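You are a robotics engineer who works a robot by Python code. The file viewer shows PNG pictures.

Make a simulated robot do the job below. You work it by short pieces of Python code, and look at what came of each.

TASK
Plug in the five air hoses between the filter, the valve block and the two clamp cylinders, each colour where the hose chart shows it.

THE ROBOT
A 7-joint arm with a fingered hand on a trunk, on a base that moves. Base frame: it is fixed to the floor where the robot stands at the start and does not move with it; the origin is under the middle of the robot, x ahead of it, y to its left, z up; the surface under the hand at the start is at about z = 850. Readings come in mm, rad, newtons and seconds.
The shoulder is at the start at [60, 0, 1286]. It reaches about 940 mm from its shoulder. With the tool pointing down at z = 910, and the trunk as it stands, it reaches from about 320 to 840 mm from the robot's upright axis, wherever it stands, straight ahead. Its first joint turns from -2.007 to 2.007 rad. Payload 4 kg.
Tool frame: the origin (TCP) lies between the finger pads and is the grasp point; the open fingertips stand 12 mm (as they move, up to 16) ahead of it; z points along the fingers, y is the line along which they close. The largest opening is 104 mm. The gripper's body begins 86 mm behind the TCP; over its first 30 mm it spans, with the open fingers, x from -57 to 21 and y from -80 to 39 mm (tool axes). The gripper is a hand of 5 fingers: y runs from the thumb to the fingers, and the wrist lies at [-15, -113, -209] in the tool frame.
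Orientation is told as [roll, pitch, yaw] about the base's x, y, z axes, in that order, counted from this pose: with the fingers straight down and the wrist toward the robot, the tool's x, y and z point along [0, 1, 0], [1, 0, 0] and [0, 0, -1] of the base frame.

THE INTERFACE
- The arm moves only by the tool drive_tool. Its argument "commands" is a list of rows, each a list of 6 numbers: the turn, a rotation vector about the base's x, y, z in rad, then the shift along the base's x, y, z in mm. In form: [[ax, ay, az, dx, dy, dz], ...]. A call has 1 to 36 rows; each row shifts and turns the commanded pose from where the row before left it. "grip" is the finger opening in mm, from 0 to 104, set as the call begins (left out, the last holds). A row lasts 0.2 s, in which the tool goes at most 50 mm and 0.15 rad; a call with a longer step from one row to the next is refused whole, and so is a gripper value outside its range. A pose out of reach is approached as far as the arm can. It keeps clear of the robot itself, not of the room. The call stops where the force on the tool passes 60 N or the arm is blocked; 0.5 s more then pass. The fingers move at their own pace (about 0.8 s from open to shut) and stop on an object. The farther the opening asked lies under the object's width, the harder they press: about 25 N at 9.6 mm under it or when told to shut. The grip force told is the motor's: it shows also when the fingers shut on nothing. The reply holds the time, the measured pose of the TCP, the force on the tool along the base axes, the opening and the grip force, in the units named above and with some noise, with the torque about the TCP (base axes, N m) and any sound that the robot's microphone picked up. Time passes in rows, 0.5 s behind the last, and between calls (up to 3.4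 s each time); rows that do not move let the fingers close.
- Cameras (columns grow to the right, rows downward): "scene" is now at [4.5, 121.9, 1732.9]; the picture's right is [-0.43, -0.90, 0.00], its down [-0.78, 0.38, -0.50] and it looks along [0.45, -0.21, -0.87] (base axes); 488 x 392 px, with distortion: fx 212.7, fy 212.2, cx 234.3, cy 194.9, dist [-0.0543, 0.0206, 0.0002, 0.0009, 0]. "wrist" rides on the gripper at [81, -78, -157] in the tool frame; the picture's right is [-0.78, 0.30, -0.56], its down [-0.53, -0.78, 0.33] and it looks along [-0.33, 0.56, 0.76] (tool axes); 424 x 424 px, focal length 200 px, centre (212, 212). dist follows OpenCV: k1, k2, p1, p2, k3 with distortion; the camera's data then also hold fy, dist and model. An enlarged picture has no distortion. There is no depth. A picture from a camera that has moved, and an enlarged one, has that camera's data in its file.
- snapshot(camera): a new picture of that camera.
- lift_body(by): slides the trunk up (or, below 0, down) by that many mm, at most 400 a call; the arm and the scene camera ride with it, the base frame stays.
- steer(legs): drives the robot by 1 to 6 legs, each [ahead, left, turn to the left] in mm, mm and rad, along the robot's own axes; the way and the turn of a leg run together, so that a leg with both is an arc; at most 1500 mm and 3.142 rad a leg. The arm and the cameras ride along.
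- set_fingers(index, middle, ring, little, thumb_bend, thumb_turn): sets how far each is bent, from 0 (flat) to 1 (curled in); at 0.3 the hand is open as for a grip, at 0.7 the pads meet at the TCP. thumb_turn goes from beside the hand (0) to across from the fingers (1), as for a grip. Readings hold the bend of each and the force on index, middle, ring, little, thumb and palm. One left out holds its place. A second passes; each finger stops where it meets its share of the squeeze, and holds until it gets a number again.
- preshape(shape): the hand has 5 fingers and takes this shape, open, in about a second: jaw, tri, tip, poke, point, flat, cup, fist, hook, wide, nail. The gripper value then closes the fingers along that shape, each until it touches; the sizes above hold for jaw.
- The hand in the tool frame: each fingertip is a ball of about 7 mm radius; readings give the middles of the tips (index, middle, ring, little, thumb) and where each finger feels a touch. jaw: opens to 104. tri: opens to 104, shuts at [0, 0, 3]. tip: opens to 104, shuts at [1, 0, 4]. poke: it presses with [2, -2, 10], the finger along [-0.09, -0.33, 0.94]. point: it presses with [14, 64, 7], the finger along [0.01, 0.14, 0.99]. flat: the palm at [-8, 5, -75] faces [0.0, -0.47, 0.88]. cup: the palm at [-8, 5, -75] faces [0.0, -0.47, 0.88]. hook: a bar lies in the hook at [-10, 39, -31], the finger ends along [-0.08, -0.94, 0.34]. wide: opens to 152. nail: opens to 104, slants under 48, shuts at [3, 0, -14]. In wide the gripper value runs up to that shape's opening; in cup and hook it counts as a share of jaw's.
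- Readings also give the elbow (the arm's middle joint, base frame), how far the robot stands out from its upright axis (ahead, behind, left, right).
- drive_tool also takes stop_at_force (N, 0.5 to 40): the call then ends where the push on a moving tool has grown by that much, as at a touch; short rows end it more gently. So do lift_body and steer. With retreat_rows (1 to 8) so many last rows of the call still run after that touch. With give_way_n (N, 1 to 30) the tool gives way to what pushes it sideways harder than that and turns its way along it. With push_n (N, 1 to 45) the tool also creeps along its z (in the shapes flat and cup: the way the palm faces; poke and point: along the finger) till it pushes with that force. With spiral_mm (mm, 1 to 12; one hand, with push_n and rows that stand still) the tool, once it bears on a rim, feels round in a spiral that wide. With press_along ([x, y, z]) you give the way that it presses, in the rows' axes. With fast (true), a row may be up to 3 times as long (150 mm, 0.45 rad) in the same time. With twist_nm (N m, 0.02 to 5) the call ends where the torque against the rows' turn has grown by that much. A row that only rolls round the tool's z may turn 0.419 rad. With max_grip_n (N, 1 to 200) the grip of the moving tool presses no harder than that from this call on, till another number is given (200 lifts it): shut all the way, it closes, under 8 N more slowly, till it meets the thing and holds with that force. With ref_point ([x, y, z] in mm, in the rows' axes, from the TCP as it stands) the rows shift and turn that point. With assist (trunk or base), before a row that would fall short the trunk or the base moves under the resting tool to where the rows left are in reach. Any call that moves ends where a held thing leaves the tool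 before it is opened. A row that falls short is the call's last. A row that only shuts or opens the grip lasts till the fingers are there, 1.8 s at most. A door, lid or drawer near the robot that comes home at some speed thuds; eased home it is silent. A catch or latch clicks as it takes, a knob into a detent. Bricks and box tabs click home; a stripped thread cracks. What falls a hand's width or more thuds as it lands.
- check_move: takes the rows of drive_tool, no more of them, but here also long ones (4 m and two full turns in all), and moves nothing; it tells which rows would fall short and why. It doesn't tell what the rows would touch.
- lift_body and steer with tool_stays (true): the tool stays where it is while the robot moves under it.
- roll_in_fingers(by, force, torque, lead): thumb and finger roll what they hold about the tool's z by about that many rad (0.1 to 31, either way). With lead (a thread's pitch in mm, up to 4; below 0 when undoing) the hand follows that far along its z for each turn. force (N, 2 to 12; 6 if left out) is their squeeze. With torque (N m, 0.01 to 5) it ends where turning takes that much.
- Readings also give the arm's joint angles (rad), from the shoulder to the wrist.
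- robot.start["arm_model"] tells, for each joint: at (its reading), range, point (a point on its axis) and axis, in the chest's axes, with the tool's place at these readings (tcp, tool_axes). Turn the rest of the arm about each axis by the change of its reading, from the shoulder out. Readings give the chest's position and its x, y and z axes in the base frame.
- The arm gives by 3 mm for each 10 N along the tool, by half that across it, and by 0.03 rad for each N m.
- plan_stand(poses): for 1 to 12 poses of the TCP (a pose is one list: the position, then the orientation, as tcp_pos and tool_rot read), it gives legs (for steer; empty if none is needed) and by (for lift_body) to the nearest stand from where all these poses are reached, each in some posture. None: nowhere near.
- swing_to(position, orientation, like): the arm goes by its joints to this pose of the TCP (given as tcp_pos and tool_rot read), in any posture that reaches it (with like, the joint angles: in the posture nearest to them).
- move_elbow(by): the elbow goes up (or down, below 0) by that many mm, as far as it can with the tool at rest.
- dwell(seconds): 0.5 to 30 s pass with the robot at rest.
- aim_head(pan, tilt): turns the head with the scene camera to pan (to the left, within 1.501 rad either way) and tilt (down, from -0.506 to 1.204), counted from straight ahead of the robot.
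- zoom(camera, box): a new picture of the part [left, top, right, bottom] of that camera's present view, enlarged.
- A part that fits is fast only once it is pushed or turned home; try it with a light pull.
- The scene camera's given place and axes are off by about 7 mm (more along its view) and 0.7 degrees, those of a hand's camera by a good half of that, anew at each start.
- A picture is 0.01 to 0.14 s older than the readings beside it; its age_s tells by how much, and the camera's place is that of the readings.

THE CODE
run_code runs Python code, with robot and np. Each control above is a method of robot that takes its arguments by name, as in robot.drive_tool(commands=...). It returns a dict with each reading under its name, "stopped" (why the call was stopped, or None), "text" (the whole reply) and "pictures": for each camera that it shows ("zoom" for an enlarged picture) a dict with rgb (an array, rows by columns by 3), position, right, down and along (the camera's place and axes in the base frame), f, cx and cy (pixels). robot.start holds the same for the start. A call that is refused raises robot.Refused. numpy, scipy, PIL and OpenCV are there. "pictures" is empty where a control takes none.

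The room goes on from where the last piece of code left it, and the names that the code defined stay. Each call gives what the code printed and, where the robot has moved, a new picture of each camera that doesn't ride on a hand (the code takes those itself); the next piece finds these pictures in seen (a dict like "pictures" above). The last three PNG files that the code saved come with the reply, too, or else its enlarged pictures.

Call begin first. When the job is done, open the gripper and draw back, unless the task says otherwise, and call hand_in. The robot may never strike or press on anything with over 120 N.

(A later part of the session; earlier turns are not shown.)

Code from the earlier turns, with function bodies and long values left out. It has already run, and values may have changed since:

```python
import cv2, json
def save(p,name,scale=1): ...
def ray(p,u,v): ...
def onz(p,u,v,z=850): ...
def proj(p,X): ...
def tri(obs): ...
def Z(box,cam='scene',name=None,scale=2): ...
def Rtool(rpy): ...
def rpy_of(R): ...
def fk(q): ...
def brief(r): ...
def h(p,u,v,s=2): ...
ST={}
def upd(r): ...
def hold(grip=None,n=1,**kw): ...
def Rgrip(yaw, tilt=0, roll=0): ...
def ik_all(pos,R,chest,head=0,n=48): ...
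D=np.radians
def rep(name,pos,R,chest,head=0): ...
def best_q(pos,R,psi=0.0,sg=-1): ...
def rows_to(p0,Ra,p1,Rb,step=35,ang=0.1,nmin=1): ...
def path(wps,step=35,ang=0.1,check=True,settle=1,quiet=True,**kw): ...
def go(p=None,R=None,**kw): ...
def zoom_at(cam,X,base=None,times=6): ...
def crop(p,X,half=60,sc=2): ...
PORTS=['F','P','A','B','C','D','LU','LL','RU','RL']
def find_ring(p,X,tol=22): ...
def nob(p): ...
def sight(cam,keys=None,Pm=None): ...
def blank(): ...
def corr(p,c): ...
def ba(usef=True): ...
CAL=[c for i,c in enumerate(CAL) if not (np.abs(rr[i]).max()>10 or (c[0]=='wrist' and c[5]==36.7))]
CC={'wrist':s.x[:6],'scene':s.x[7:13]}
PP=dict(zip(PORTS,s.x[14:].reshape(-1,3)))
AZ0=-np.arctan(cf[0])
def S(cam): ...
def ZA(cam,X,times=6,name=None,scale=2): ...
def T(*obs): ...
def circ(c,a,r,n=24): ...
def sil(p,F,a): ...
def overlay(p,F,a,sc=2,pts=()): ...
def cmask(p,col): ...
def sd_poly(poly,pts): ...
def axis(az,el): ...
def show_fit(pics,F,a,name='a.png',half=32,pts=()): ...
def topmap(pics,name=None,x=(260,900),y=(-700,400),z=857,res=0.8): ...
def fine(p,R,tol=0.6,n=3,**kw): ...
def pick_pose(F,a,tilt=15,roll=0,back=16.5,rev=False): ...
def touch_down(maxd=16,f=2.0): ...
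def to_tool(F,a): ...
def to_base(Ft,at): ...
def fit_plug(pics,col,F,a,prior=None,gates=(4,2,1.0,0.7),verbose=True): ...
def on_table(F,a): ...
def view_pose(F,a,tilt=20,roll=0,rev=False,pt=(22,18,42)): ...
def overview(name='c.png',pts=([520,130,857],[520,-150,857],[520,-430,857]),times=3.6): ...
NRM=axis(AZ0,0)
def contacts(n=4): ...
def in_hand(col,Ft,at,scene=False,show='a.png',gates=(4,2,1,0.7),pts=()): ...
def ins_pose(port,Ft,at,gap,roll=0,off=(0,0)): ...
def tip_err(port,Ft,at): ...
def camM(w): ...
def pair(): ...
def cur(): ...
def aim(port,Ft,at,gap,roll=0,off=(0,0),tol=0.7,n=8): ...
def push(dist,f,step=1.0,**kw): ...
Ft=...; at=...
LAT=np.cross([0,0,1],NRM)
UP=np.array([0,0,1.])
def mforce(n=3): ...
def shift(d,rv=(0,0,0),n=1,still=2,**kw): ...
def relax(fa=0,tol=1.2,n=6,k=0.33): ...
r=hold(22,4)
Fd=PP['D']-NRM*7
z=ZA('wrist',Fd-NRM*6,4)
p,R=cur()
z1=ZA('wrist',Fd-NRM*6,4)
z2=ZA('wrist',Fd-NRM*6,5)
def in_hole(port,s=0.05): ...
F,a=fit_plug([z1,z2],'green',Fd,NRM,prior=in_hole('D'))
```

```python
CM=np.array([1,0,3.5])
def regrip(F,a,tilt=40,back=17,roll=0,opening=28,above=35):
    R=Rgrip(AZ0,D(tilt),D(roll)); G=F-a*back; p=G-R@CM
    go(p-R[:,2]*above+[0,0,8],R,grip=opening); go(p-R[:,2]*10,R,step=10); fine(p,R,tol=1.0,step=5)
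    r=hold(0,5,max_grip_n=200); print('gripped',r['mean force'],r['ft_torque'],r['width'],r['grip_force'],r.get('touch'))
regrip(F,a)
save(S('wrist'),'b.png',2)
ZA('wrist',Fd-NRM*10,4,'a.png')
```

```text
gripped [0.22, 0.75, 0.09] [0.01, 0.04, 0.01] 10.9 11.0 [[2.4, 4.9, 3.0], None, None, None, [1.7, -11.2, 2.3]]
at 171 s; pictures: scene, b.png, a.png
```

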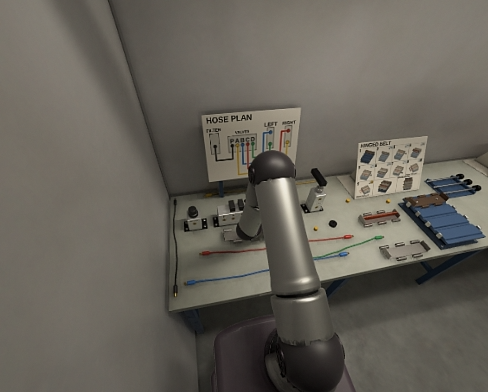

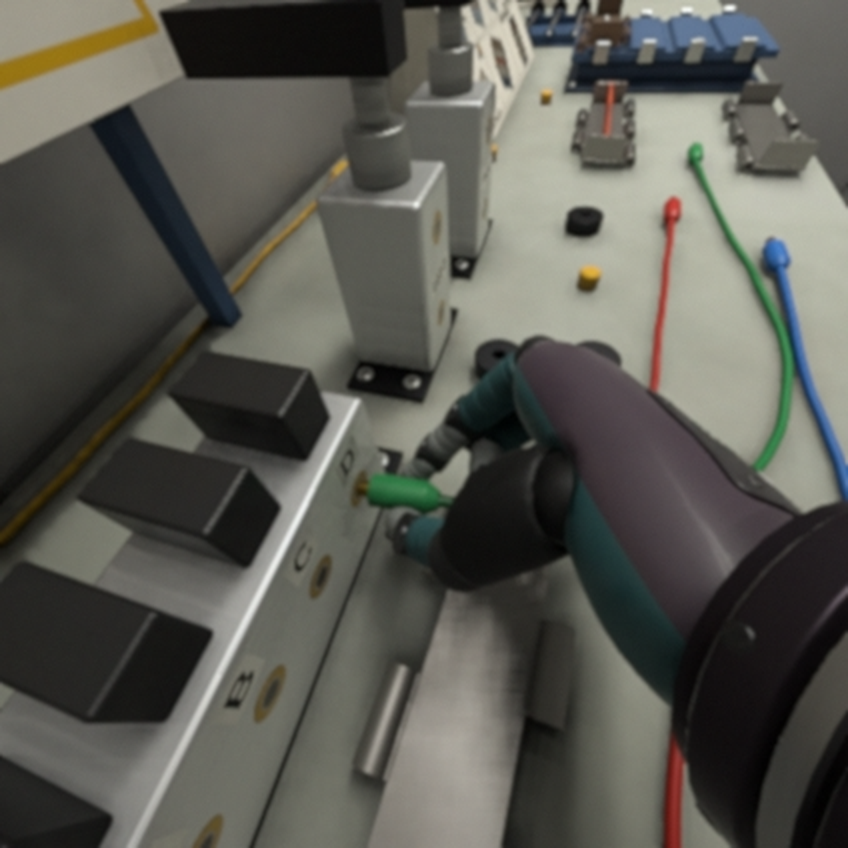

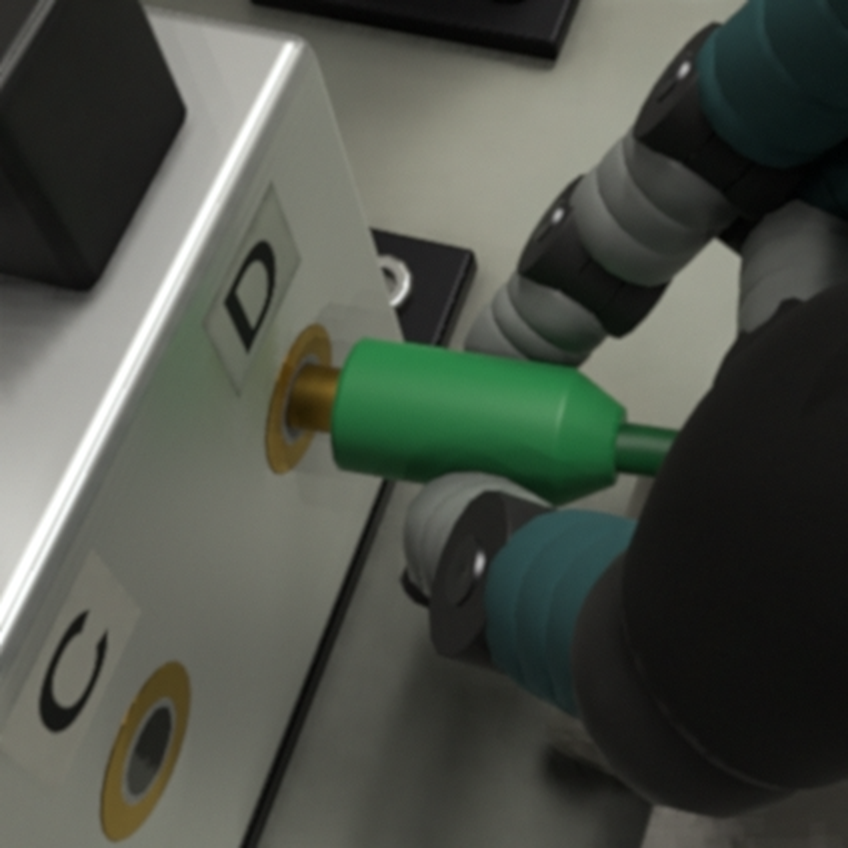

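```python
def sounds(r): return [l for l in r['text'].split('\n') if l.split(':')[0] not in robot.start and not l.startswith(('touch','mean force','joints allow'))]
def press(fmax=30,n=12,step=3.0,k=0.3,lat0=(0,0),stop_on_sound=True):
    f=mforce(); p0=cur()[0]
    for i in range(n):
        dl=np.clip(k*(f@LAT-lat0[0]),-2,2); dz=np.clip(k*(f[2]+0.2-lat0[1]),-2,2)
        adv=step if np.hypot(dl,dz)<1.0 else step/3
        r=shift(NRM*adv+LAT*dl+UP*dz,n=2,still=3); f=np.array(r.get('mean force',r['force']))
        d=cur()[0]-p0; t=r.get('touch') or [None]*5
        print(i,'F %.1f %.1f %.1f'%(f@NRM,f@LAT,f[2]),'T',r['ft_torque'],'d %.1f %.1f %.1f'%(d@NRM,d@LAT,d[2]),'g',r['grip_force'],t[0],t[4],sounds(r))
        if r['stopped'] or -f@NRM>fmax or (stop_on_sound and sounds(r)): break
    return r
shift(LAT*1.5+UP*1.5)
r=press(22,8)
ZA('wrist',Fd-NRM*10,4,'a.png')
```

```text
0 F -4.8 0.0 0.1 T [-0.01, 0.02, -0.02] d 2.0 0.4 0.6 g 24.5 [2.4, 4.9, 2.5] [0.0, -10.4, 0.8] []
1 F -8.5 -0.8 0.2 T [-0.02, 0.01, -0.1] d 2.5 1.0 -1.3 g 25.1 [1.9, 5.0, 2.8] [0.0, -10.7, 1.8] []
2 F -15.3 0.3 -0.1 T [-0.04, 0.04, -0.03] d 1.7 0.5 -1.8 g 25.1 [1.9, 5.3, 2.9] [-1.2, -10.7, 0.9] []
3 F -18.2 0.5 -0.1 T [0.04, 0.04, -0.09] d 4.4 -0.0 -0.9 g 24.8 [1.5, 4.8, 3.3] [-1.6, -8.5, 1.1] []
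4 F -19.3 0.1 -0.2 T [0.06, 0.03, -0.11] d 4.3 2.0 -0.4 g 25.4 [0.1, 4.8, 3.2] [-2.8, -8.9, 0.0] []
5 F -19.2 -0.2 -0.1 T [0.01, 0.03, -0.08] d 7.3 -0.5 -2.5 g 25.3 [0.4, 5.3, 2.9] [-4.3, -9.3, -0.9] []
6 F -21.3 0.5 -0.7 T [0.04, 0.01, -0.13] d 10.8 -0.0 -1.4 g 24.7 [0.6, 3.7, 2.4] [-7.4, -9.3, -2.5] []
7 F -22.5 -0.0 -2.0 T [0.0, 0.02, -0.15] d 12.7 1.2 -2.5 g 25.7 [1.5, 4.2, 3.1] [-8.3, -9.1, -2.2] []
at 182 s; pictures: scene, a.png
```

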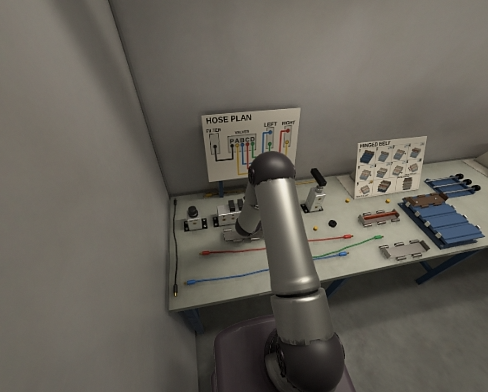

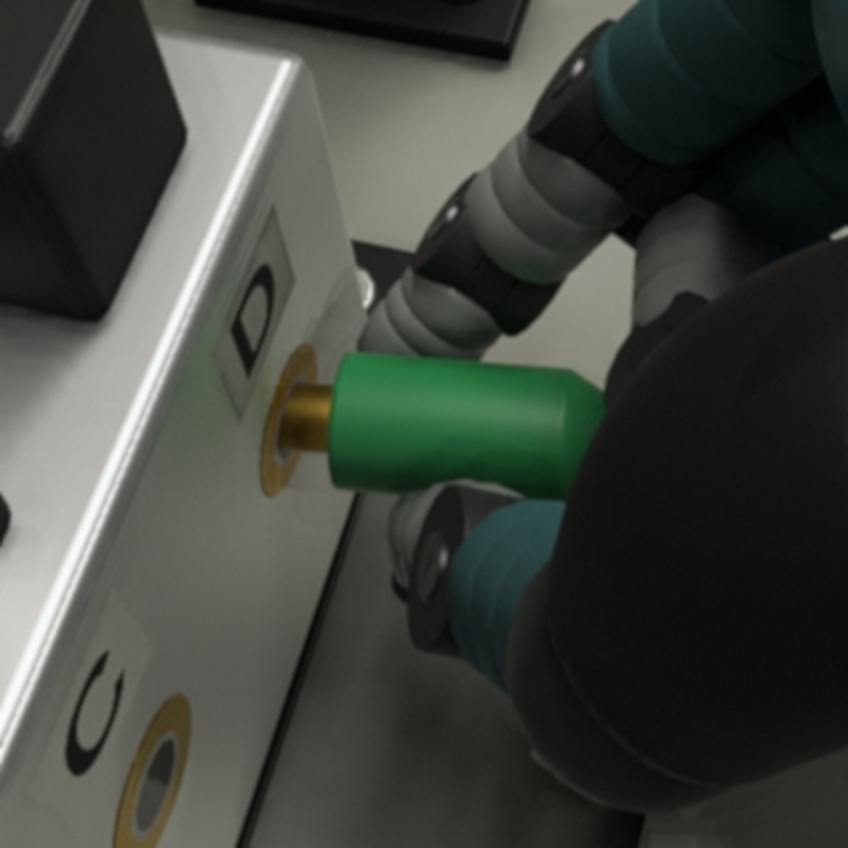

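```python
relax(n=8)
r=hold(24,4); brief(r)
shift(-NRM*9+UP*1.0,n=2)
r=hold(0,5); print('gripped',r['mean force'],r['ft_torque'],r['width'],r['grip_force'],r.get('touch'))
z0=ZA('wrist',Fd-NRM*10,4,'a.png')
f=relax(); p0=cur()[0]
for i in range(5):
    r=shift(-NRM*1.3+LAT*0.3*(f@LAT)+UP*0.3*(f[2]+0.2),still=3); f=np.array(r['mean force']); d=cur()[0]-p0
    print(i,'F %.1f %.1f %.1f'%(f@NRM,f@LAT,f[2]),'d %.1f %.1f %.1f'%(d@NRM,d@LAT,d[2]),r['grip_force'],sounds(r))
    if f@NRM>7 or d@NRM<-3: break
ZA('wrist',Fd-NRM*10,4,'b.png')
```

```text
relaxed [-0.61 -0.28 -0.52] [0.03, 0.01, -0.25]
t:192.3 | stopped:None | tcp_pos:[613.8, -73.3, 900.9] | tool_rot:[0.699, 0.007, -1.536] | force:[0.6, -0.4, -0.5] | ft_torque:[-0.02, -0.01, 0.01] | width:22.4 | grip_force:0.1 | finger forces:[0.0, 0.0, 0.0, 0.0, 0.2, 0.0] | joint angles:[-0.028, 1.08, 0.065, 1.785, 1.105, -0.806, 0.609] | elbow:[369.8, 8.2, 1390.4] | robot x, y, heading:[2.8, 0.3, 0.002] | chest position:[2.3, 0.2, 1224.1]
  >> mean force: [-0.39, 0.09, -1.68]
  >> joints allow a turn about the tool's z of: [4.189, -4.538]
gripped [-0.29, 0.69, -0.07] [0.02, 0.05, 0.0] 7.9 11.3 [[1.7, 5.4, 3.3], None, None, None, [1.0, -11.6, 2.7]]
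relaxed [0.76 0.26 0.08] [0.0, -0.02, -0.01]
0 F 2.8 0.4 0.0 d -1.4 1.2 0.1 24.9 []
1 F 4.1 0.8 0.1 d -1.9 1.5 0.3 25.2 []
2 F 0.8 0.4 -0.2 d -4.8 0.8 -0.9 11.2 []
at 201 s; pictures: scene, a.png, b.png
```

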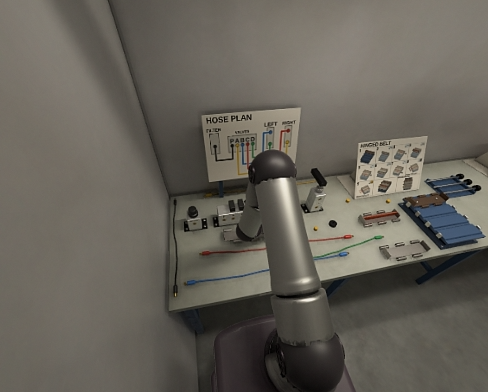

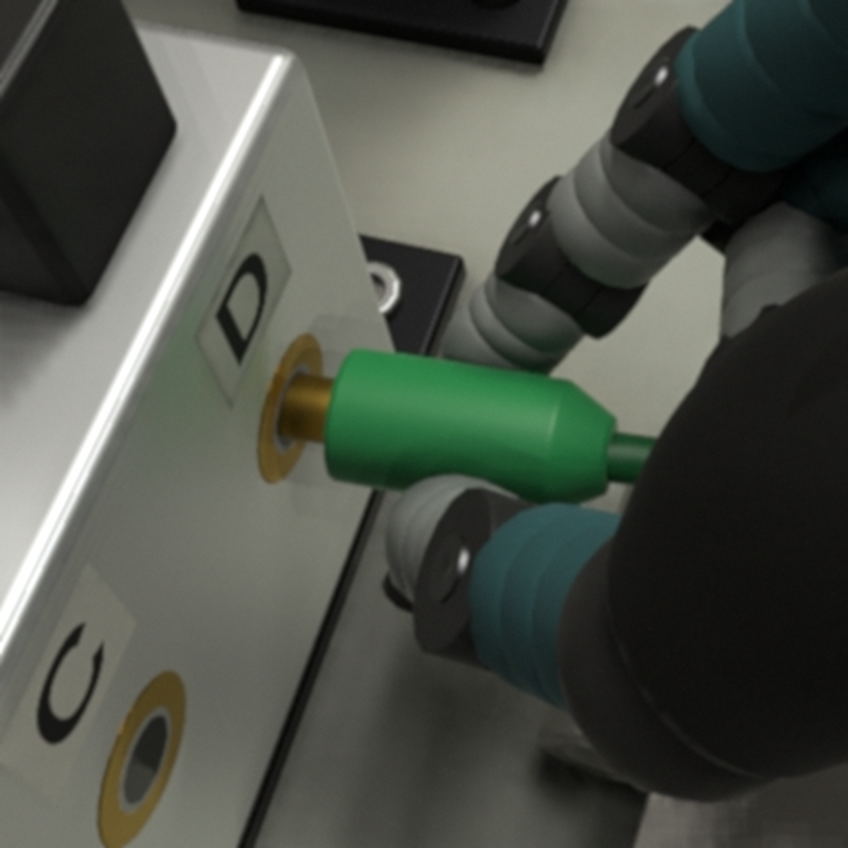

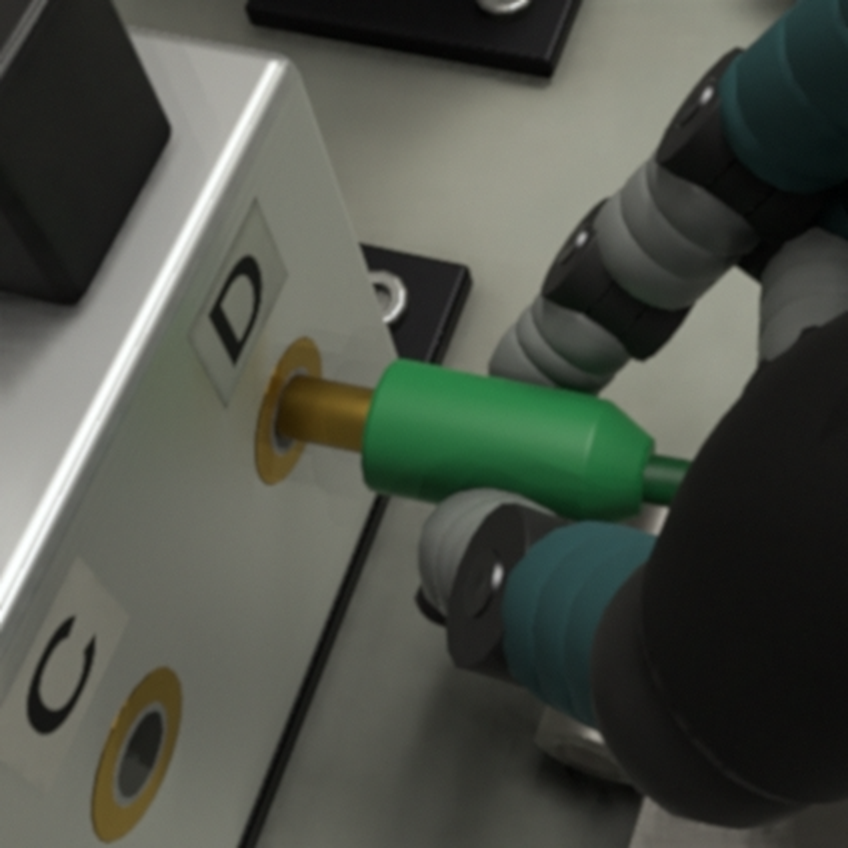

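```python
def reg(z,keys):
    ds=[]
    for k in keys:
        b=find_ring(z,PP[k],6)
        if b: ds.append(np.array(b[1:3])-proj(z,PP[k]))
    z=dict(z)
    if ds: d=np.mean(ds,0); z['cx']+=d[0]; z['cy']+=d[1]
    return z,ds
def gap_of(port,col,nb=('C',),show=None,g0=8):
    z,ds=reg(ZA('wrist',PP[port]-NRM*10,4),nb)
    m=cmask(z,col); ss=np.arange(-3,25,0.1); vals=[]
    # front edge of the body along the top line of sight
    vd=PP[port]-z['position']; vd-=NRM*(vd@NRM); vd/=np.linalg.norm(vd); side=np.cross(NRM,vd)
    edges=[]
    for o in (-6.5,6.5):
        pts=np.array([proj(z,PP[port]-NRM*s+side*o) for s in ss]); v=cv2.remap(m.astype(np.float32),pts[:,:1].astype(np.float32),pts[:,1:].astype(np.float32),cv2.INTER_LINEAR)[:,0]
        i=np.argmax(v>0.5); edges.append(ss[i] if v.max()>0.5 else np.nan)
    if show: show_fit([z],PP[port]-NRM*np.nanmean(edges),NRM,show,pts=[PP[port]])
    return np.round(edges,1)
f=mforce(); p0=cur()[0]; print(gap_of('D','green',show='b.png'))
for i in range(14):
    r=shift(NRM*1.0+LAT*0.25*(f@LAT)+UP*0.25*(f[2]+0.2),still=3); f=np.array(r['mean force']); d=cur()[0]-p0
    print(i,'F %.1f %.1f %.1f'%(f@NRM,f@LAT,f[2]),'d %.1f %.1f %.1f'%(d@NRM,d@LAT,d[2]),r['grip_force'],gap_of('D','green'),sounds(r))
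    if f@NRM<-15: break
gap_of('D','green',show='a.png')
```

```text
[11.5 10.9]
0 F 0.1 -0.1 -0.0 d -0.2 -1.0 1.2 11.1 [10.7 11.7] []
1 F -0.8 0.1 -0.2 d 0.2 -1.5 1.5 11.0 [10.2 11.7] []
2 F -1.7 0.5 0.1 d 1.4 -1.7 1.7 11.1 [ 9.3 11. ] []
3 F -0.8 -0.9 0.6 d 4.0 -1.1 2.0 23.2 [ 8.9 10.6] []
4 F -0.7 -0.4 1.2 d 4.6 -1.3 1.1 23.3 [ 9.1 10.7] []
5 F -3.6 -0.8 0.8 d 4.6 -2.1 2.5 24.6 [ 8.7 12. ] []
6 F -4.3 -1.3 0.7 d 5.3 -2.4 1.5 25.1 [ 8.6 11.6] []
7 F -6.2 -0.9 1.0 d 5.5 -2.6 1.7 25.2 [ 8.4 12. ] []
8 F -6.4 -1.1 0.9 d 5.3 -2.9 1.8 25.1 [ 8.7 12.5] []
9 F -7.7 -0.9 0.6 d 5.5 -2.2 3.3 25.1 [ 8.2 11.9] []
10 F -10.5 -1.1 1.1 d 5.7 -2.2 3.2 25.3 [ 8.2 12. ] []
11 F -12.4 -1.3 0.4 d 5.6 -3.2 3.0 25.2 [8.4 nan] []
12 F -13.2 -0.8 0.4 d 5.7 -3.2 2.9 24.8 [8.4 nan] []
13 F -14.2 0.6 1.1 d 5.9 -3.6 2.8 24.5 [8.3 nan] []
at 215 s; pictures: scene, b.png, a.png
```

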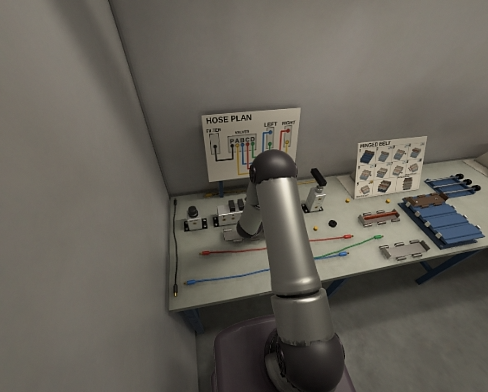

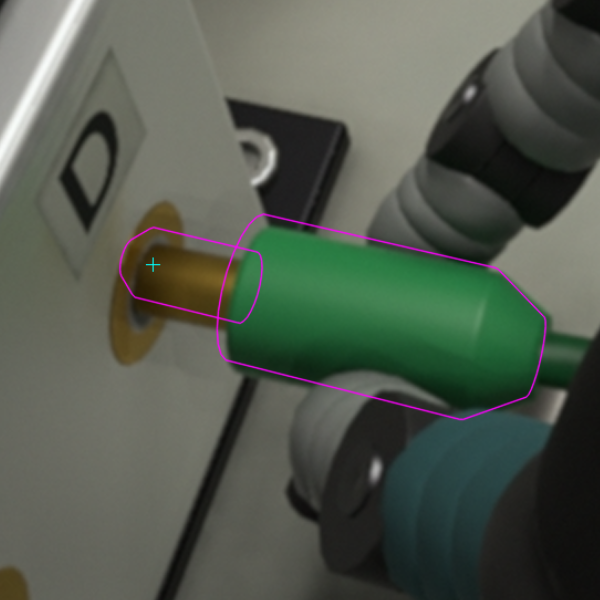

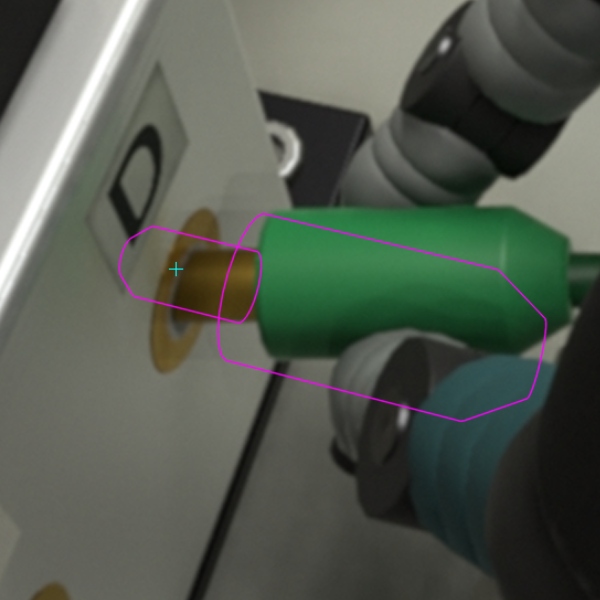

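```python
shift(-NRM*6,n=2)
for i in range(3):
    d=cur()[0]-p0
    if np.hypot(d@LAT,d[2])<0.8: break
    r=shift(-0.8*(LAT*(d@LAT)+UP*d[2]),n=2,still=3); d=cur()[0]-p0; print(r['mean force'],d@NRM,d@LAT,d[2])
print(gap_of('D','green',show='a.png'))
ZA('scene',PP['D'],6,'b.png')
print(ST['touch'] if 'touch' in ST else r.get('touch'))
```

```text
[-6.74, 1.54, 1.0] 5.312251656877719 0.09516158115473015 1.5870792451668194
[-6.95, 1.15, 1.23] 5.435055350518685 -1.0011989512982917 -0.6229618806232793
[-5.39, -0.25, 1.42] 5.6444772829287615 0.2313761687501048 -0.33285205423601383
[10.3  8.9]
[[1.5, 5.9, 4.5], None, None, None, [-1.6, -9.0, 1.8]]
at 219 s; pictures: scene, a.png, b.png
```

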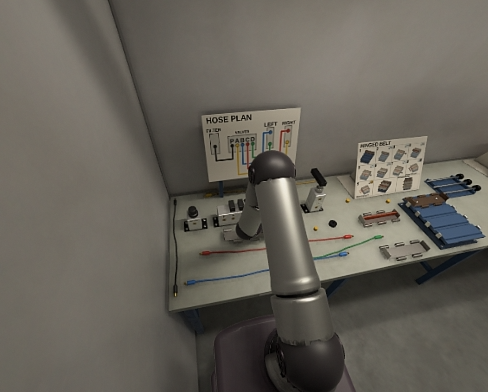

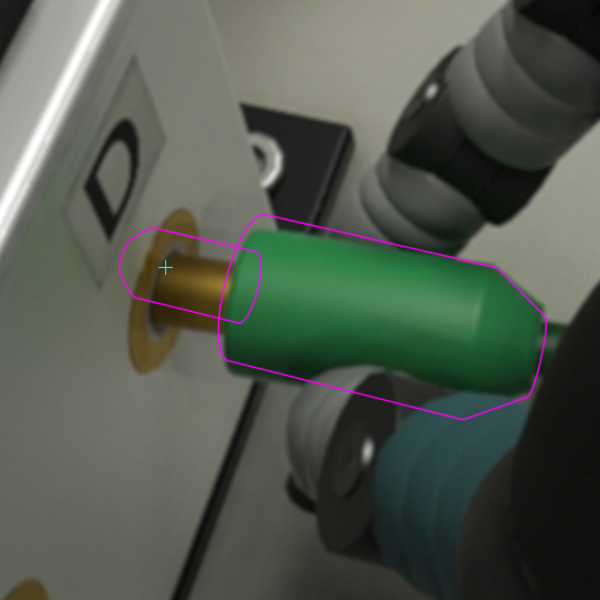

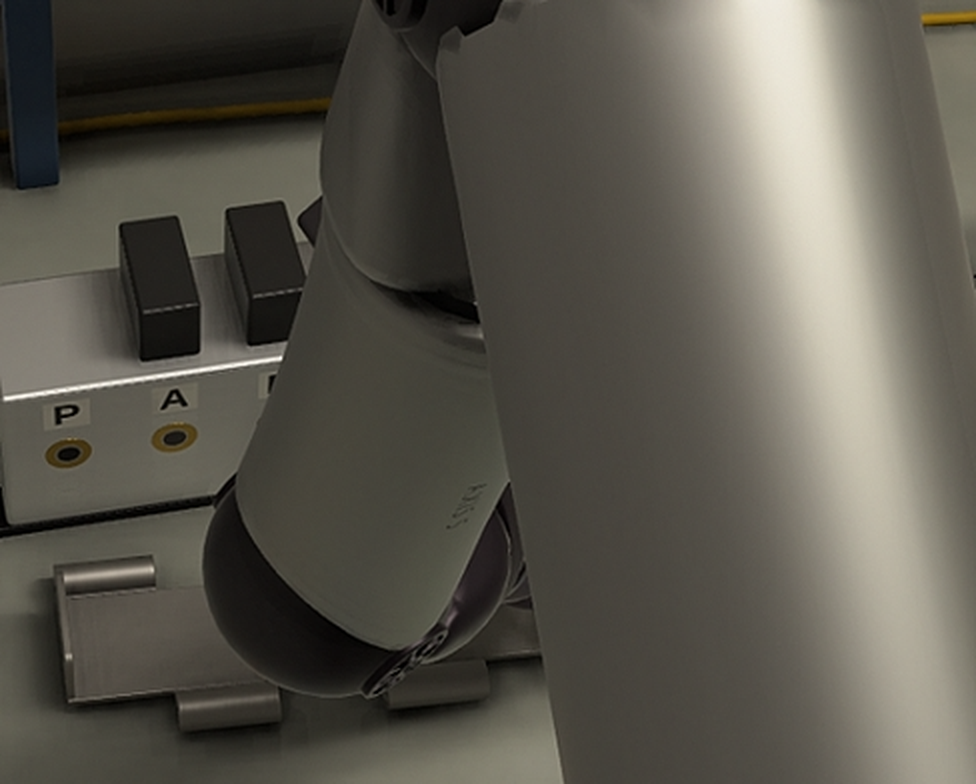

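```python
n0=len(CAL)
sight('wrist',['P','A','B','C','LU','LL','RU','RL','F'],PP)
for cam,k,p,u,v,t in CAL[n0:]:
    q=corr(p,CC[cam]); d=(PP[k]-q['position'])@q['along']; print(k,(np.array([u,v])-proj(q,PP[k]))*d/q['f'],round(d))
np.set_printoptions(precision=4)
s=ba(False); print('cost',s.cost,len(CAL)); print(s.x[:7],s.x[7:14])
rr=s.fun[:2*len(CAL)].reshape(-1,2); print(rr[n0:])
np.set_printoptions(precision=2)
print(ST['joint angles'],ST['chest position'],ST['chest axes'])
blank()
```

```text
wrist ['B(5)', 'C(5)']
B [-0.41  3.06] 145
C [-0.27  2.68] 168
cost 39.019671144515605 99
[-0.0082  0.0008  0.0053  3.8269  2.1599  4.1057  0.    ] [-0.008  -0.0004 -0.0048 -2.0252 -3.6131 -1.1484  0.    ]
[[ 0.2287 -5.7211]
 [-0.0202 -5.0245]]
[-0.031, 1.079, 0.068, 1.806, 1.093, -0.817, 0.632] [0.5, 0.8, 1225.1] [[1.0, -0.0001, -0.0011], [0.0001, 1.0, -0.0007], [0.0011, 0.0007, 1.0]]
at 219 s; pictures: a.png
```

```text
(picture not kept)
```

```python
def circle_rows(rad,turns=2,n=12,lead=2):
    pts=[np.zeros(3)]
    for i in range(1,lead+1): pts.append(LAT*rad*i/lead)
    for i in range(1,turns*n+1): t=2*np.pi*i/n; pts.append(rad*(LAT*np.cos(t)+UP*np.sin(t)))
    for i in range(lead-1,-1,-1): pts.append(LAT*rad*i/lead)
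    return [[0,0,0]+[float(x) for x in b-a] for a,b in zip(pts[:-1],pts[1:])]
def stat(r,p0):
    f=np.array(r.get('mean force',r['force'])); d=cur()[0]-p0; t=r.get('touch') or [None]*5
    print('F %.1f %.1f %.1f'%(f@NRM,f@LAT,f[2]),'T',r['ft_torque'],'d %.1f %.1f %.1f'%(d@NRM,d@LAT,d[2]),'g',r['grip_force'],t[0],t[4],sounds(r))
shift(LAT*1.0-UP*0.7)
r=upd(robot.drive_tool(commands=circle_rows(2.5)+[[0]*6]*2,push_n=10,press_along=[float(x) for x in NRM])); stat(r,p0)
print(gap_of('D','green',show='a.png'))
```

```text
F -9.7 -2.2 0.5 T [0.01, -0.02, -0.07] d 8.9 -1.6 -0.2 g 25.1 [0.9, 6.0, 3.7] [-3.0, -9.1, 1.1] []
[6.7 7.9]
at 226 s; pictures: scene, a.png
```

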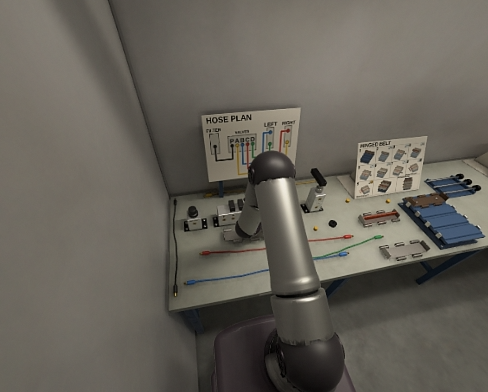

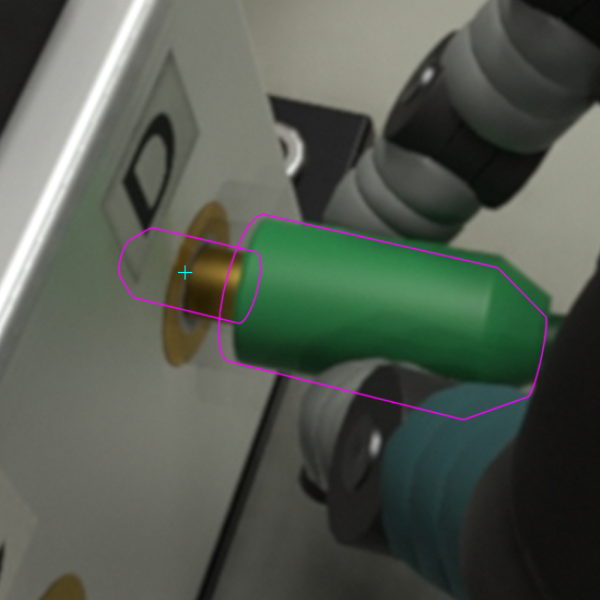

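```python
shift(LAT*2.0-UP*1.0)
print(gap_of('D','green',show='b.png'))
r=upd(robot.drive_tool(commands=circle_rows(3.5)+[[0]*6]*2,push_n=15,press_along=[float(x) for x in NRM])); stat(r,p0)
print(gap_of('D','green',show='a.png'))
```

```text
[11.1  6.4]
F -13.2 -4.6 -0.1 T [0.01, 0.01, -0.09] d 16.6 0.7 -2.1 g 25.1 [1.0, 6.3, 3.4] [-3.4, -9.3, 0.5] []
[7.  0.2]
at 233 s; pictures: scene, b.png, a.png
```

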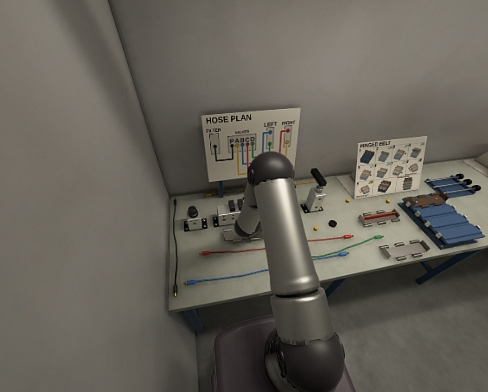

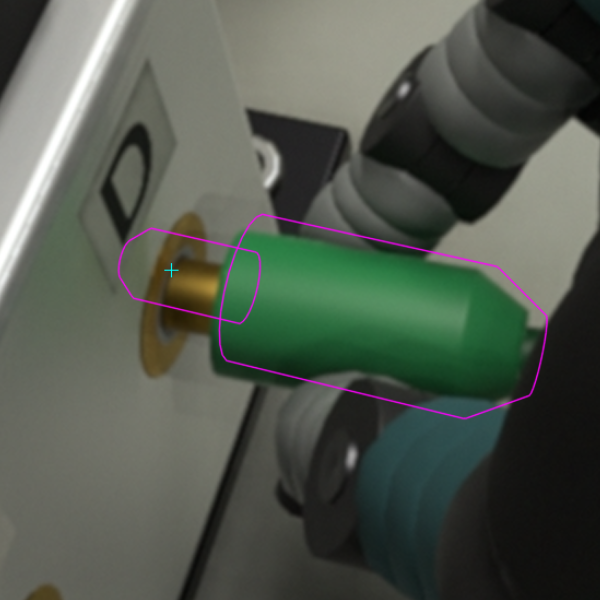

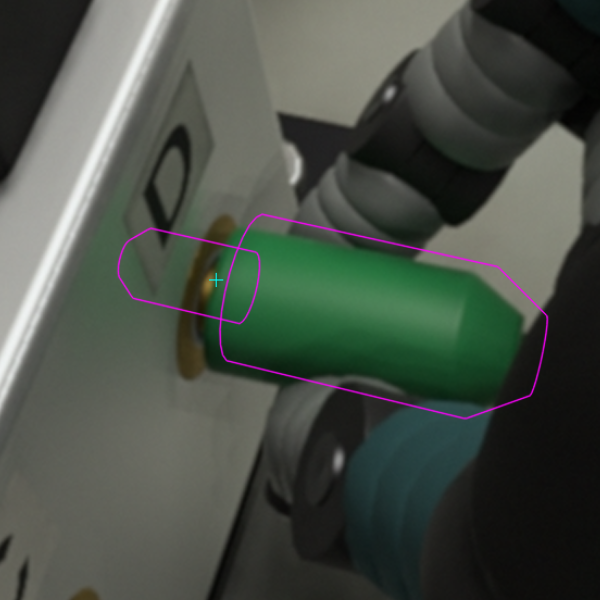

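```python
shift(-LAT*1.5)
r=upd(robot.drive_tool(commands=circle_rows(3.0)+[[0]*6]*2,push_n=16,press_along=[float(x) for x in NRM])); stat(r,p0); print(r['text'])
print(gap_of('D','green',show='a.png'))
```

```text
F -15.9 -2.8 0.2 T [-0.01, -0.03, -0.11] d 17.9 0.8 -1.8 g 25.1 [1.4, 5.1, 3.6] [-2.3, -10.0, 0.5] ['heard: snap']
t: 239.5
tcp_pos: [618.2, -69.6, 898.6]
tool_rot: [0.693, 0.006, -1.542]
force: [-14.9, -3.2, 0.6]
mean force: [-15.82, -3.41, 0.25]
ft_torque: [-0.01, -0.03, -0.11]
width: 7.6
grip_force: 25.1
shape: tip
bend: [0.69, 1.0, 1.0, 1.0, 0.65, 1.0]
finger forces: [24.4, 0.0, 0.1, 0.0, 22.9, 0.0]
fingertips: [[0.5, 8.0, 3.9], [-8.5, -1.4, -59.0], [-25.8, -4.4, -65.8], [-37.3, -5.3, -71.0], [-3.4, -12.4, 2.4]]
touch: [[1.4, 5.1, 3.6], -, -, -, [-2.3, -10.0, 0.5]]
joint angles: [-0.035, 1.094, 0.068, 1.754, 1.143, -0.801, 0.574]
elbow: [372.7, 13.2, 1385.2]
joints allow a turn about the tool's z of: [4.189, -4.712]
trunk travel left (down, up): [-805.0, 185.0]
robot x, y, heading: [2.7, 0.3, 0.002]
stands out: [633.0, 276.0, 276.0, 276.0]
chest position: [0.6, -0.5, 1224.1]
chest axes: [[1.0, 0.0002, 0.0], [-0.0002, 1.0, -0.0003], [0.0, 0.0003, 1.0]]
head pan, tilt: [-0.148, 0.801]
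heard: snap
[11.4 -1.3]
at 240 s; pictures: scene, a.png
```

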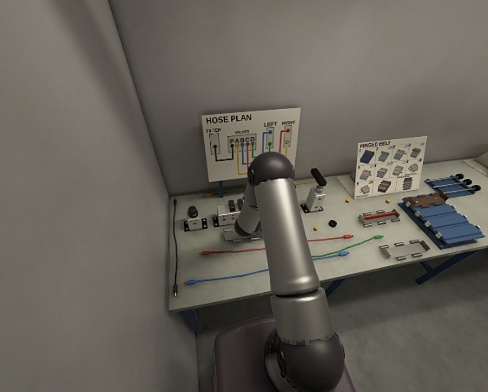

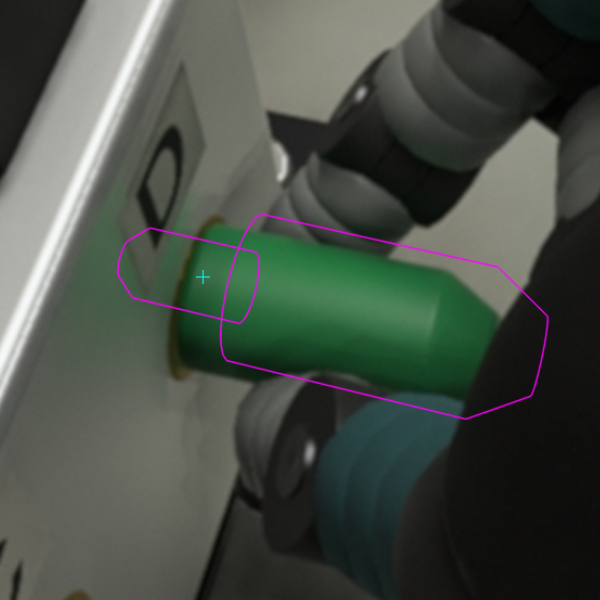

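```python
def pull_test(fmax=7):
    f=relax(tol=2.0); p1=cur()[0]
    for i in range(6):
        r=shift(-NRM*1.6,still=3); f=np.array(r['mean force']); d=cur()[0]-p1
        if f@NRM>fmax or d@NRM<-5: break
    print('pull %.1f N, moved %.1f'%(f@NRM,d@NRM),sounds(r))
    return f@NRM,d@NRM
def release(opening=22,up=45):
    relax(tol=2.0); r=hold(opening,4); print('open',r['mean force'],r['finger forces'])
    p,R=cur(); r=path([(p-R[:,2]*12+[0,0,4],R),(p-R[:,2]*up+[0,0,15],R)],step=8); return r
pull_test(); ZA('wrist',PP['D']-NRM*10,4,'a.png')
release()
save(S('wrist'),'b.png',2)
```

```text
relaxed [-0.86 -0.48 -1.51] [0.0, 0.01, -0.04]
pull 8.6 N, moved -0.5 []
relaxed [ 1.24 -0.82 -0.47] [-0.03, -0.01, -0.13]
open [0.34, -0.33, 0.19] [0.0, 0.1, 0.0, 0.0, 0.0, 0.0]
at 255 s; pictures: scene, a.png, b.png
```

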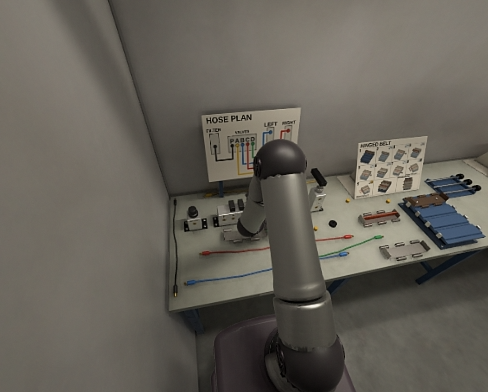

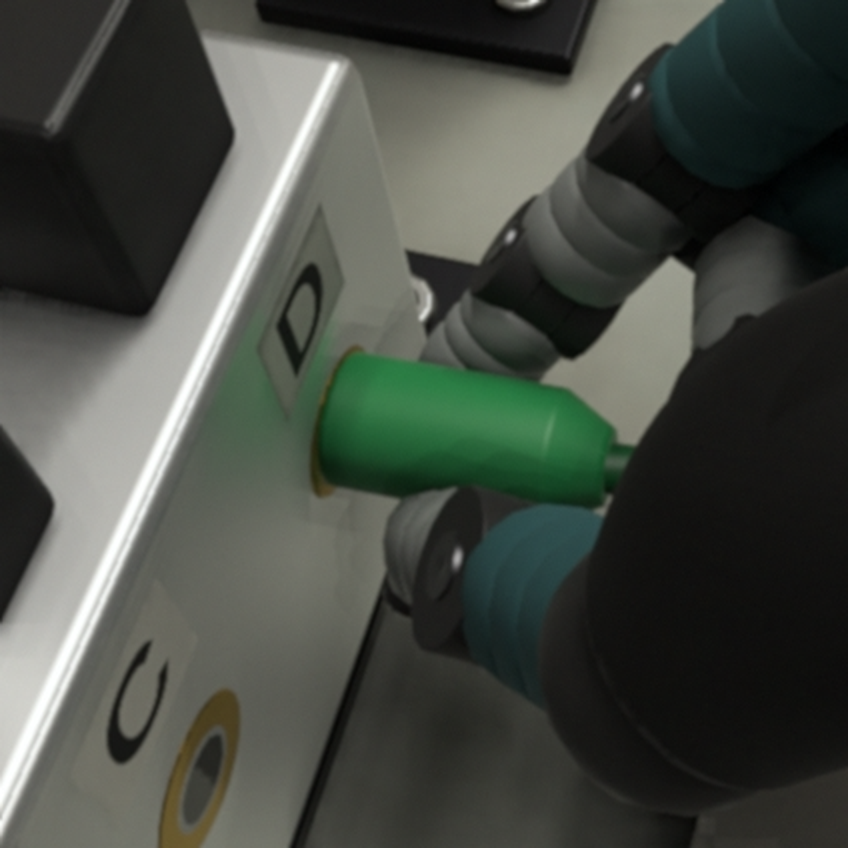

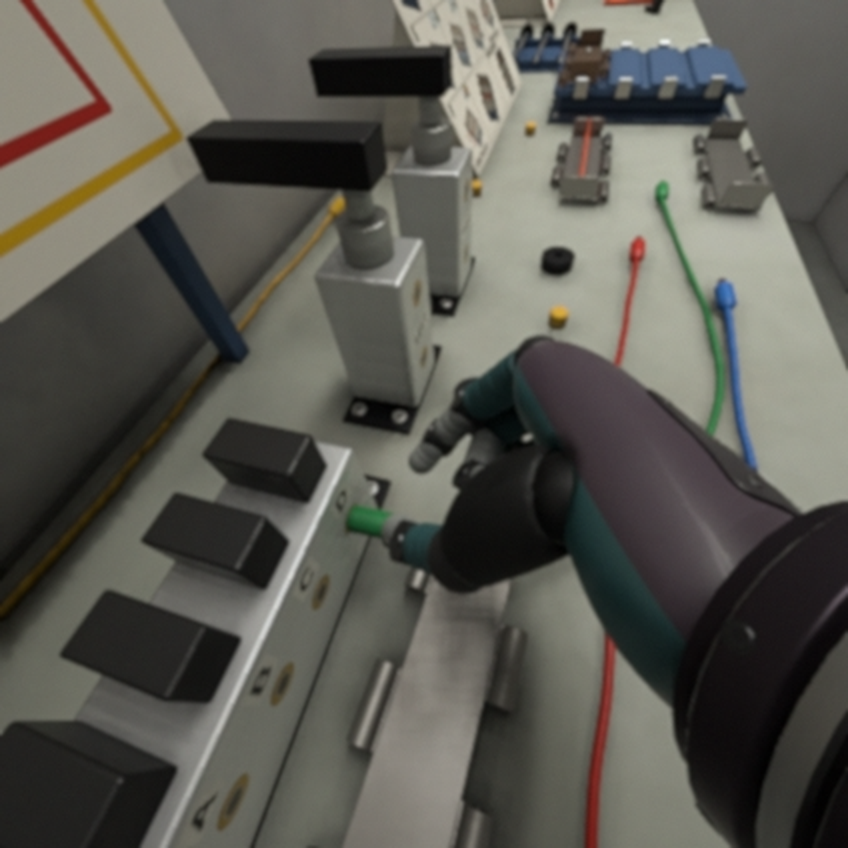

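```python
n1=len(CAL)
sight('wrist',['P','A','B','C'],PP)
for pos,tilt in [([570,-20,935],35),([575,30,935],35),([540,0,975],35),([560,-60,985],25)]:
    go(pos,Rgrip(AZ0,D(tilt)),settle=3); print(ST['joint angles']); sight('wrist',['P','A','B','C','LL','LU'],PP)
for cam,k,p,u,v,t in CAL[n1:]:
    q=corr(p,CC[cam]); d=(PP[k]-q['position'])@q['along']; print(t,k,(np.array([u,v])-proj(q,PP[k]))*d/q['f'],round(d))
for k in ['P','A','B','C']:
    o=[(corr(p,CC[cam]),u,v) for cam,kk,p,u,v,t in CAL[n1:] if kk==k]
    if len(o)>1: X,e=tri(o); print(k,X-PP[k],e)
np.set_printoptions(precision=4)
s=ba(False); print('cost',s.cost,len(CAL)); print(s.x[:7],s.x[7:14]); print((s.x[14:].reshape(-1,3)-np.array([PP[k] for k in PORTS])).round(1))
np.set_printoptions(precision=2)
blank()
```

```text
wrist ['A(4)', 'B(4)', 'C(4)']
[-0.126, 0.941, 0.127, 1.92, 1.335, -0.859, 0.459]
wrist ['P(5)', 'A(5)', 'B(5)', 'C(5)']
[-0.197, 0.96, 0.187, 1.85, 1.468, -0.918, 0.386]
wrist ['P(5)', 'A(5)', 'B(5)']
off by 4.7 0.009
t:258.0 | stopped:None | tcp_pos:[540.6, -3.3, 975.0] | tool_rot:[0.611, -0.008, -1.526] | force:[-0.9, 0.1, 0.3] | ft_torque:[0.05, 0.04, 0.0] | width:23.0 | grip_force:0.1 | finger forces:[0.0, 0.1, 0.0, 0.1, 0.0, 0.1] | joint angles:[-0.15, 0.799, 0.166, 2.033, 1.408, -0.887, 0.421] | elbow:[307.9, 37.2, 1466.9] | robot x, y, heading:[2.8, 0.3, 0.002] | chest position:[2.7, 1.1, 1224.5]
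  >> mean force: [-0.42, -0.27, 0.38]
  >> joints allow a turn about the tool's z of: [4.538, -6.283]
[-0.15, 0.799, 0.166, 2.033, 1.408, -0.887, 0.421]
wrist ['P(6)', 'A(6)', 'B(6)', 'C(6)']
[0.0, 0.745, 0.154, 1.941, 1.614, -0.77, -0.023]
wrist []
254.7 A [0.37 1.68] 164
254.7 B [0.62 1.38] 187
254.7 C [0.73 1.23] 209
255.8 P [-0.07  1.46] 158
255.8 A [-0.05  1.16] 181
255.8 B [0.11 0.93] 205
255.8 C [0.1  0.87] 228
256.9 P [-0.35  3.34] 187
256.9 A [-0.31  2.98] 210
256.9 B [-0.1   2.69] 233
258.0 P [-1.13  1.73] 206
258.0 A [-1.14  1.56] 229
258.0 B [-0.96  1.41] 253
258.0 C [-0.93  1.39] 276
P [ 1.55  2.29 -5.19] [0.2, 0.9, 0.9]
A [ 0.53  1.56 -2.88] [0.5, 0.6, 0.8, 0.9]
B [ 0.49  0.92 -2.93] [0.6, 0.7, 0.7, 0.9]
C [-0.25  0.91 -0.75] [0.7, 0.3, 0.9]
cost 63.29028300949946 113
[-0.0092  0.001   0.005   3.4962  1.4783  4.0666  0.    ] [-0.0078 -0.0005 -0.005  -2.278  -3.4171 -1.5295  0.    ]
[[ 0.2  0.7  0. ]
 [ 0.2  0.7  0.2]
 [ 0.1  0.7  0.2]
 [ 0.   0.7  0.3]
 [ 0.   0.6  0.5]
 [ 0.1  0.5  0.5]
 [ 0.1  0.6  0.5]
 [-0.   0.5  0.6]
 [ 0.   0.7  0.7]
 [ 0.   0.7  0.7]]
at 259 s; pictures: scene, a.png
```

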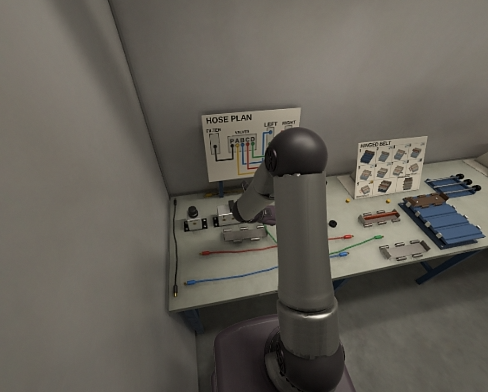

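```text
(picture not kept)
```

```python
CC={'wrist':s.x[:6],'scene':s.x[7:13]}
PP=dict(zip(PORTS,s.x[14:].reshape(-1,3)))
def look_plug(col,F,a,tilt=35,roll=0,rev=False,gates=(8,5,3,2,1,0.7),move=True,opening=30):
    if move:
        vp,R=view_pose(F,a,tilt,roll,rev,pt=(14,18,50)); go(vp+[0,0,25],R,grip=opening); go(vp,R,settle=3)
    z=ZA('wrist',F-a*6,3.5)
    F,a=fit_plug([z],col,np.array(F,float),a,prior=on_table,gates=gates); show_fit([z],F,a,half=40)
    return F,a
def grab(F,a,tilt=35,roll=0,back=17,rev=False,opening=28):
    az=np.arctan2(a[1],a[0]); R=Rgrip(az+(np.pi if rev else 0),D(tilt),D(roll))
    p=F-a*back-R@CM; p[2]=861.5
    go(p+[0,0,28],R,grip=opening); fine(p+[0,0,10],R,tol=1.0)
    r=upd(robot.drive_tool(commands=[[0,0,0,0,0,-1.5]]*11,stop_at_force=3.0)); print('touch z',r['tcp_pos'],r.get('touch'),bool(r['stopped']))
    r=hold(0,4,max_grip_n=10,push_n=3,press_along=[0,0,-1]); print('closed',r['tcp_pos'],r['width'],r['grip_force'],r.get('touch'))
    p,R=cur(); r=go(p+[0,0,14],R,step=4,settle=1)
    r=hold(0,6,max_grip_n=200); print('lifted',r['width'],r['grip_force'],r.get('touch'),r['stopped'])
    t=D(tilt); at=np.array([np.cos(t),0,np.sin(t)])*(-1 if rev else 1); return CM+at*back,at
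go([520,120,990],Rgrip(D(60),D(30)))
Fr,ar=look_plug('red',np.array([491,212,859.]),axis(D(88),0.04))
```

```text
fit F [489.2 211.3 858.8] az 89.8 el 1.4 n [340] rms [0.29]
at 264 s; pictures: scene, a.png
```

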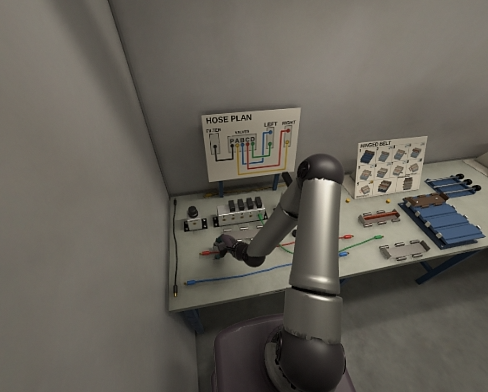

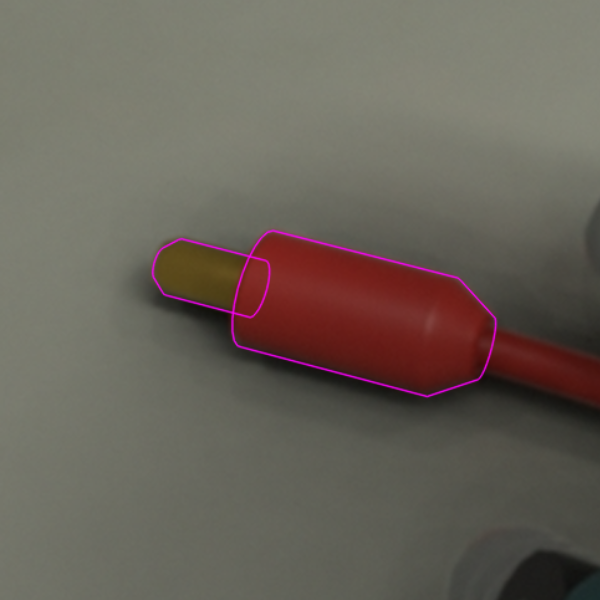

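```python
Ft,at=grab(Fr,ar,30)
Ft,at=in_hand('red',Ft,at)
```

```text
touch z [487.8, 193.0, 861.6] [None, None, None, None, [-4.9, -23.9, 12.4]] True
closed [490.0, 192.4, 862.8] 13.5 9.7 [[1.7, 7.4, 4.1], None, None, None, [-0.7, -8.3, 5.3]]
lifted 10.7 11.3 [[0.4, 7.6, 4.1], None, None, None, [0.2, -6.7, 4.0]] None
fit F [488.8 212.  871.1] az 90.6 el 1.2 n [385] rms [0.21]
tool F [13.7   0.21 12.16] tip [25.97 -0.04 18.89] pitch 28.8 yaw -1.0 grip back 15.7 axis-mid [-0.5  -0.16  0.91] contacts [[1.1, 8.2, 3.5], [-0.1, -6.9, 4.0]]
at 276 s; pictures: scene, a.png
```

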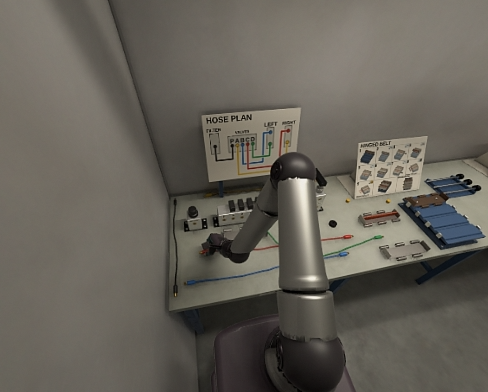

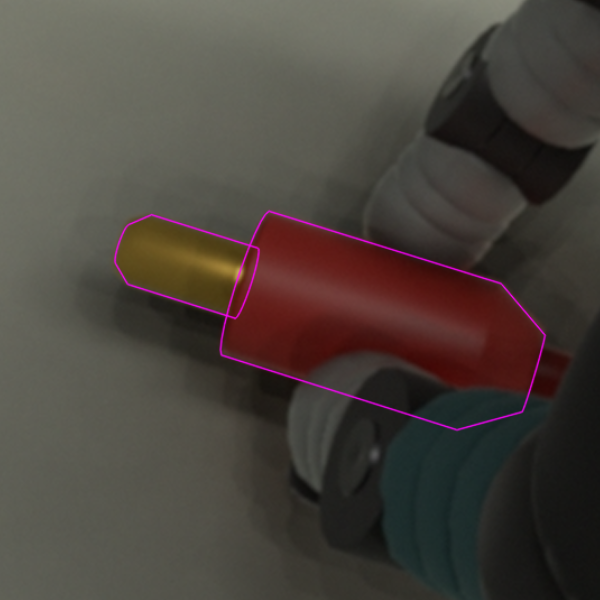

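```python
r=path([([495,180,925],Rgrip(D(75),D(30))),([525,110,940],Rgrip(D(38),D(30))),([545,30,940],Rgrip(D(10),D(30)))],step=20,ang=0.08,settle=2); brief(r)
save(S('wrist'),'c.png',2)
r=path([([570,-27,920],Rgrip(AZ0,D(30)))],step=15,settle=3)
Ft,at=in_hand('red',Ft,at)
ZA('scene',[480,-150,857],2.2,'b.png')
```

```text
t:280.1 | stopped:None | tcp_pos:[545.5, 30.6, 942.9] | tool_rot:[0.519, -0.002, -1.392] | force:[0.3, 0.3, -0.3] | ft_torque:[0.01, -0.02, -0.02] | width:10.1 | grip_force:11.2 | finger forces:[10.0, 0.1, 0.0, 0.1, 9.8, 0.0] | joint angles:[-0.066, 0.895, 0.304, 1.981, 1.335, -0.925, 0.298] | elbow:[331.8, 15.8, 1444.1] | robot x, y, heading:[2.8, 0.3, 0.002] | chest position:[2.7, 1.1, 1224.5]
  >> mean force: [-0.04, -0.56, 0.0]
  >> touch: [[0.5, 7.8, 5.0], -, -, -, [1.8, -7.1, 3.6]]
  >> joints allow a turn about the tool's z of: [4.538, -6.283]
fit F [587.7 -29.2 913.6] az -1.4 el 5.5 n [361] rms [0.34]
tool F [14.58  1.87 11.63] tip [27.3   2.71 17.42] pitch 24.5 yaw 3.4 grip back 15.6 axis-mid [-0.15  0.01  0.33] contacts [[-0.1, 9.1, 5.1], [1.2, -7.2, 4.6]]
at 283 s; pictures: scene, c.png, a.png, b.png
```

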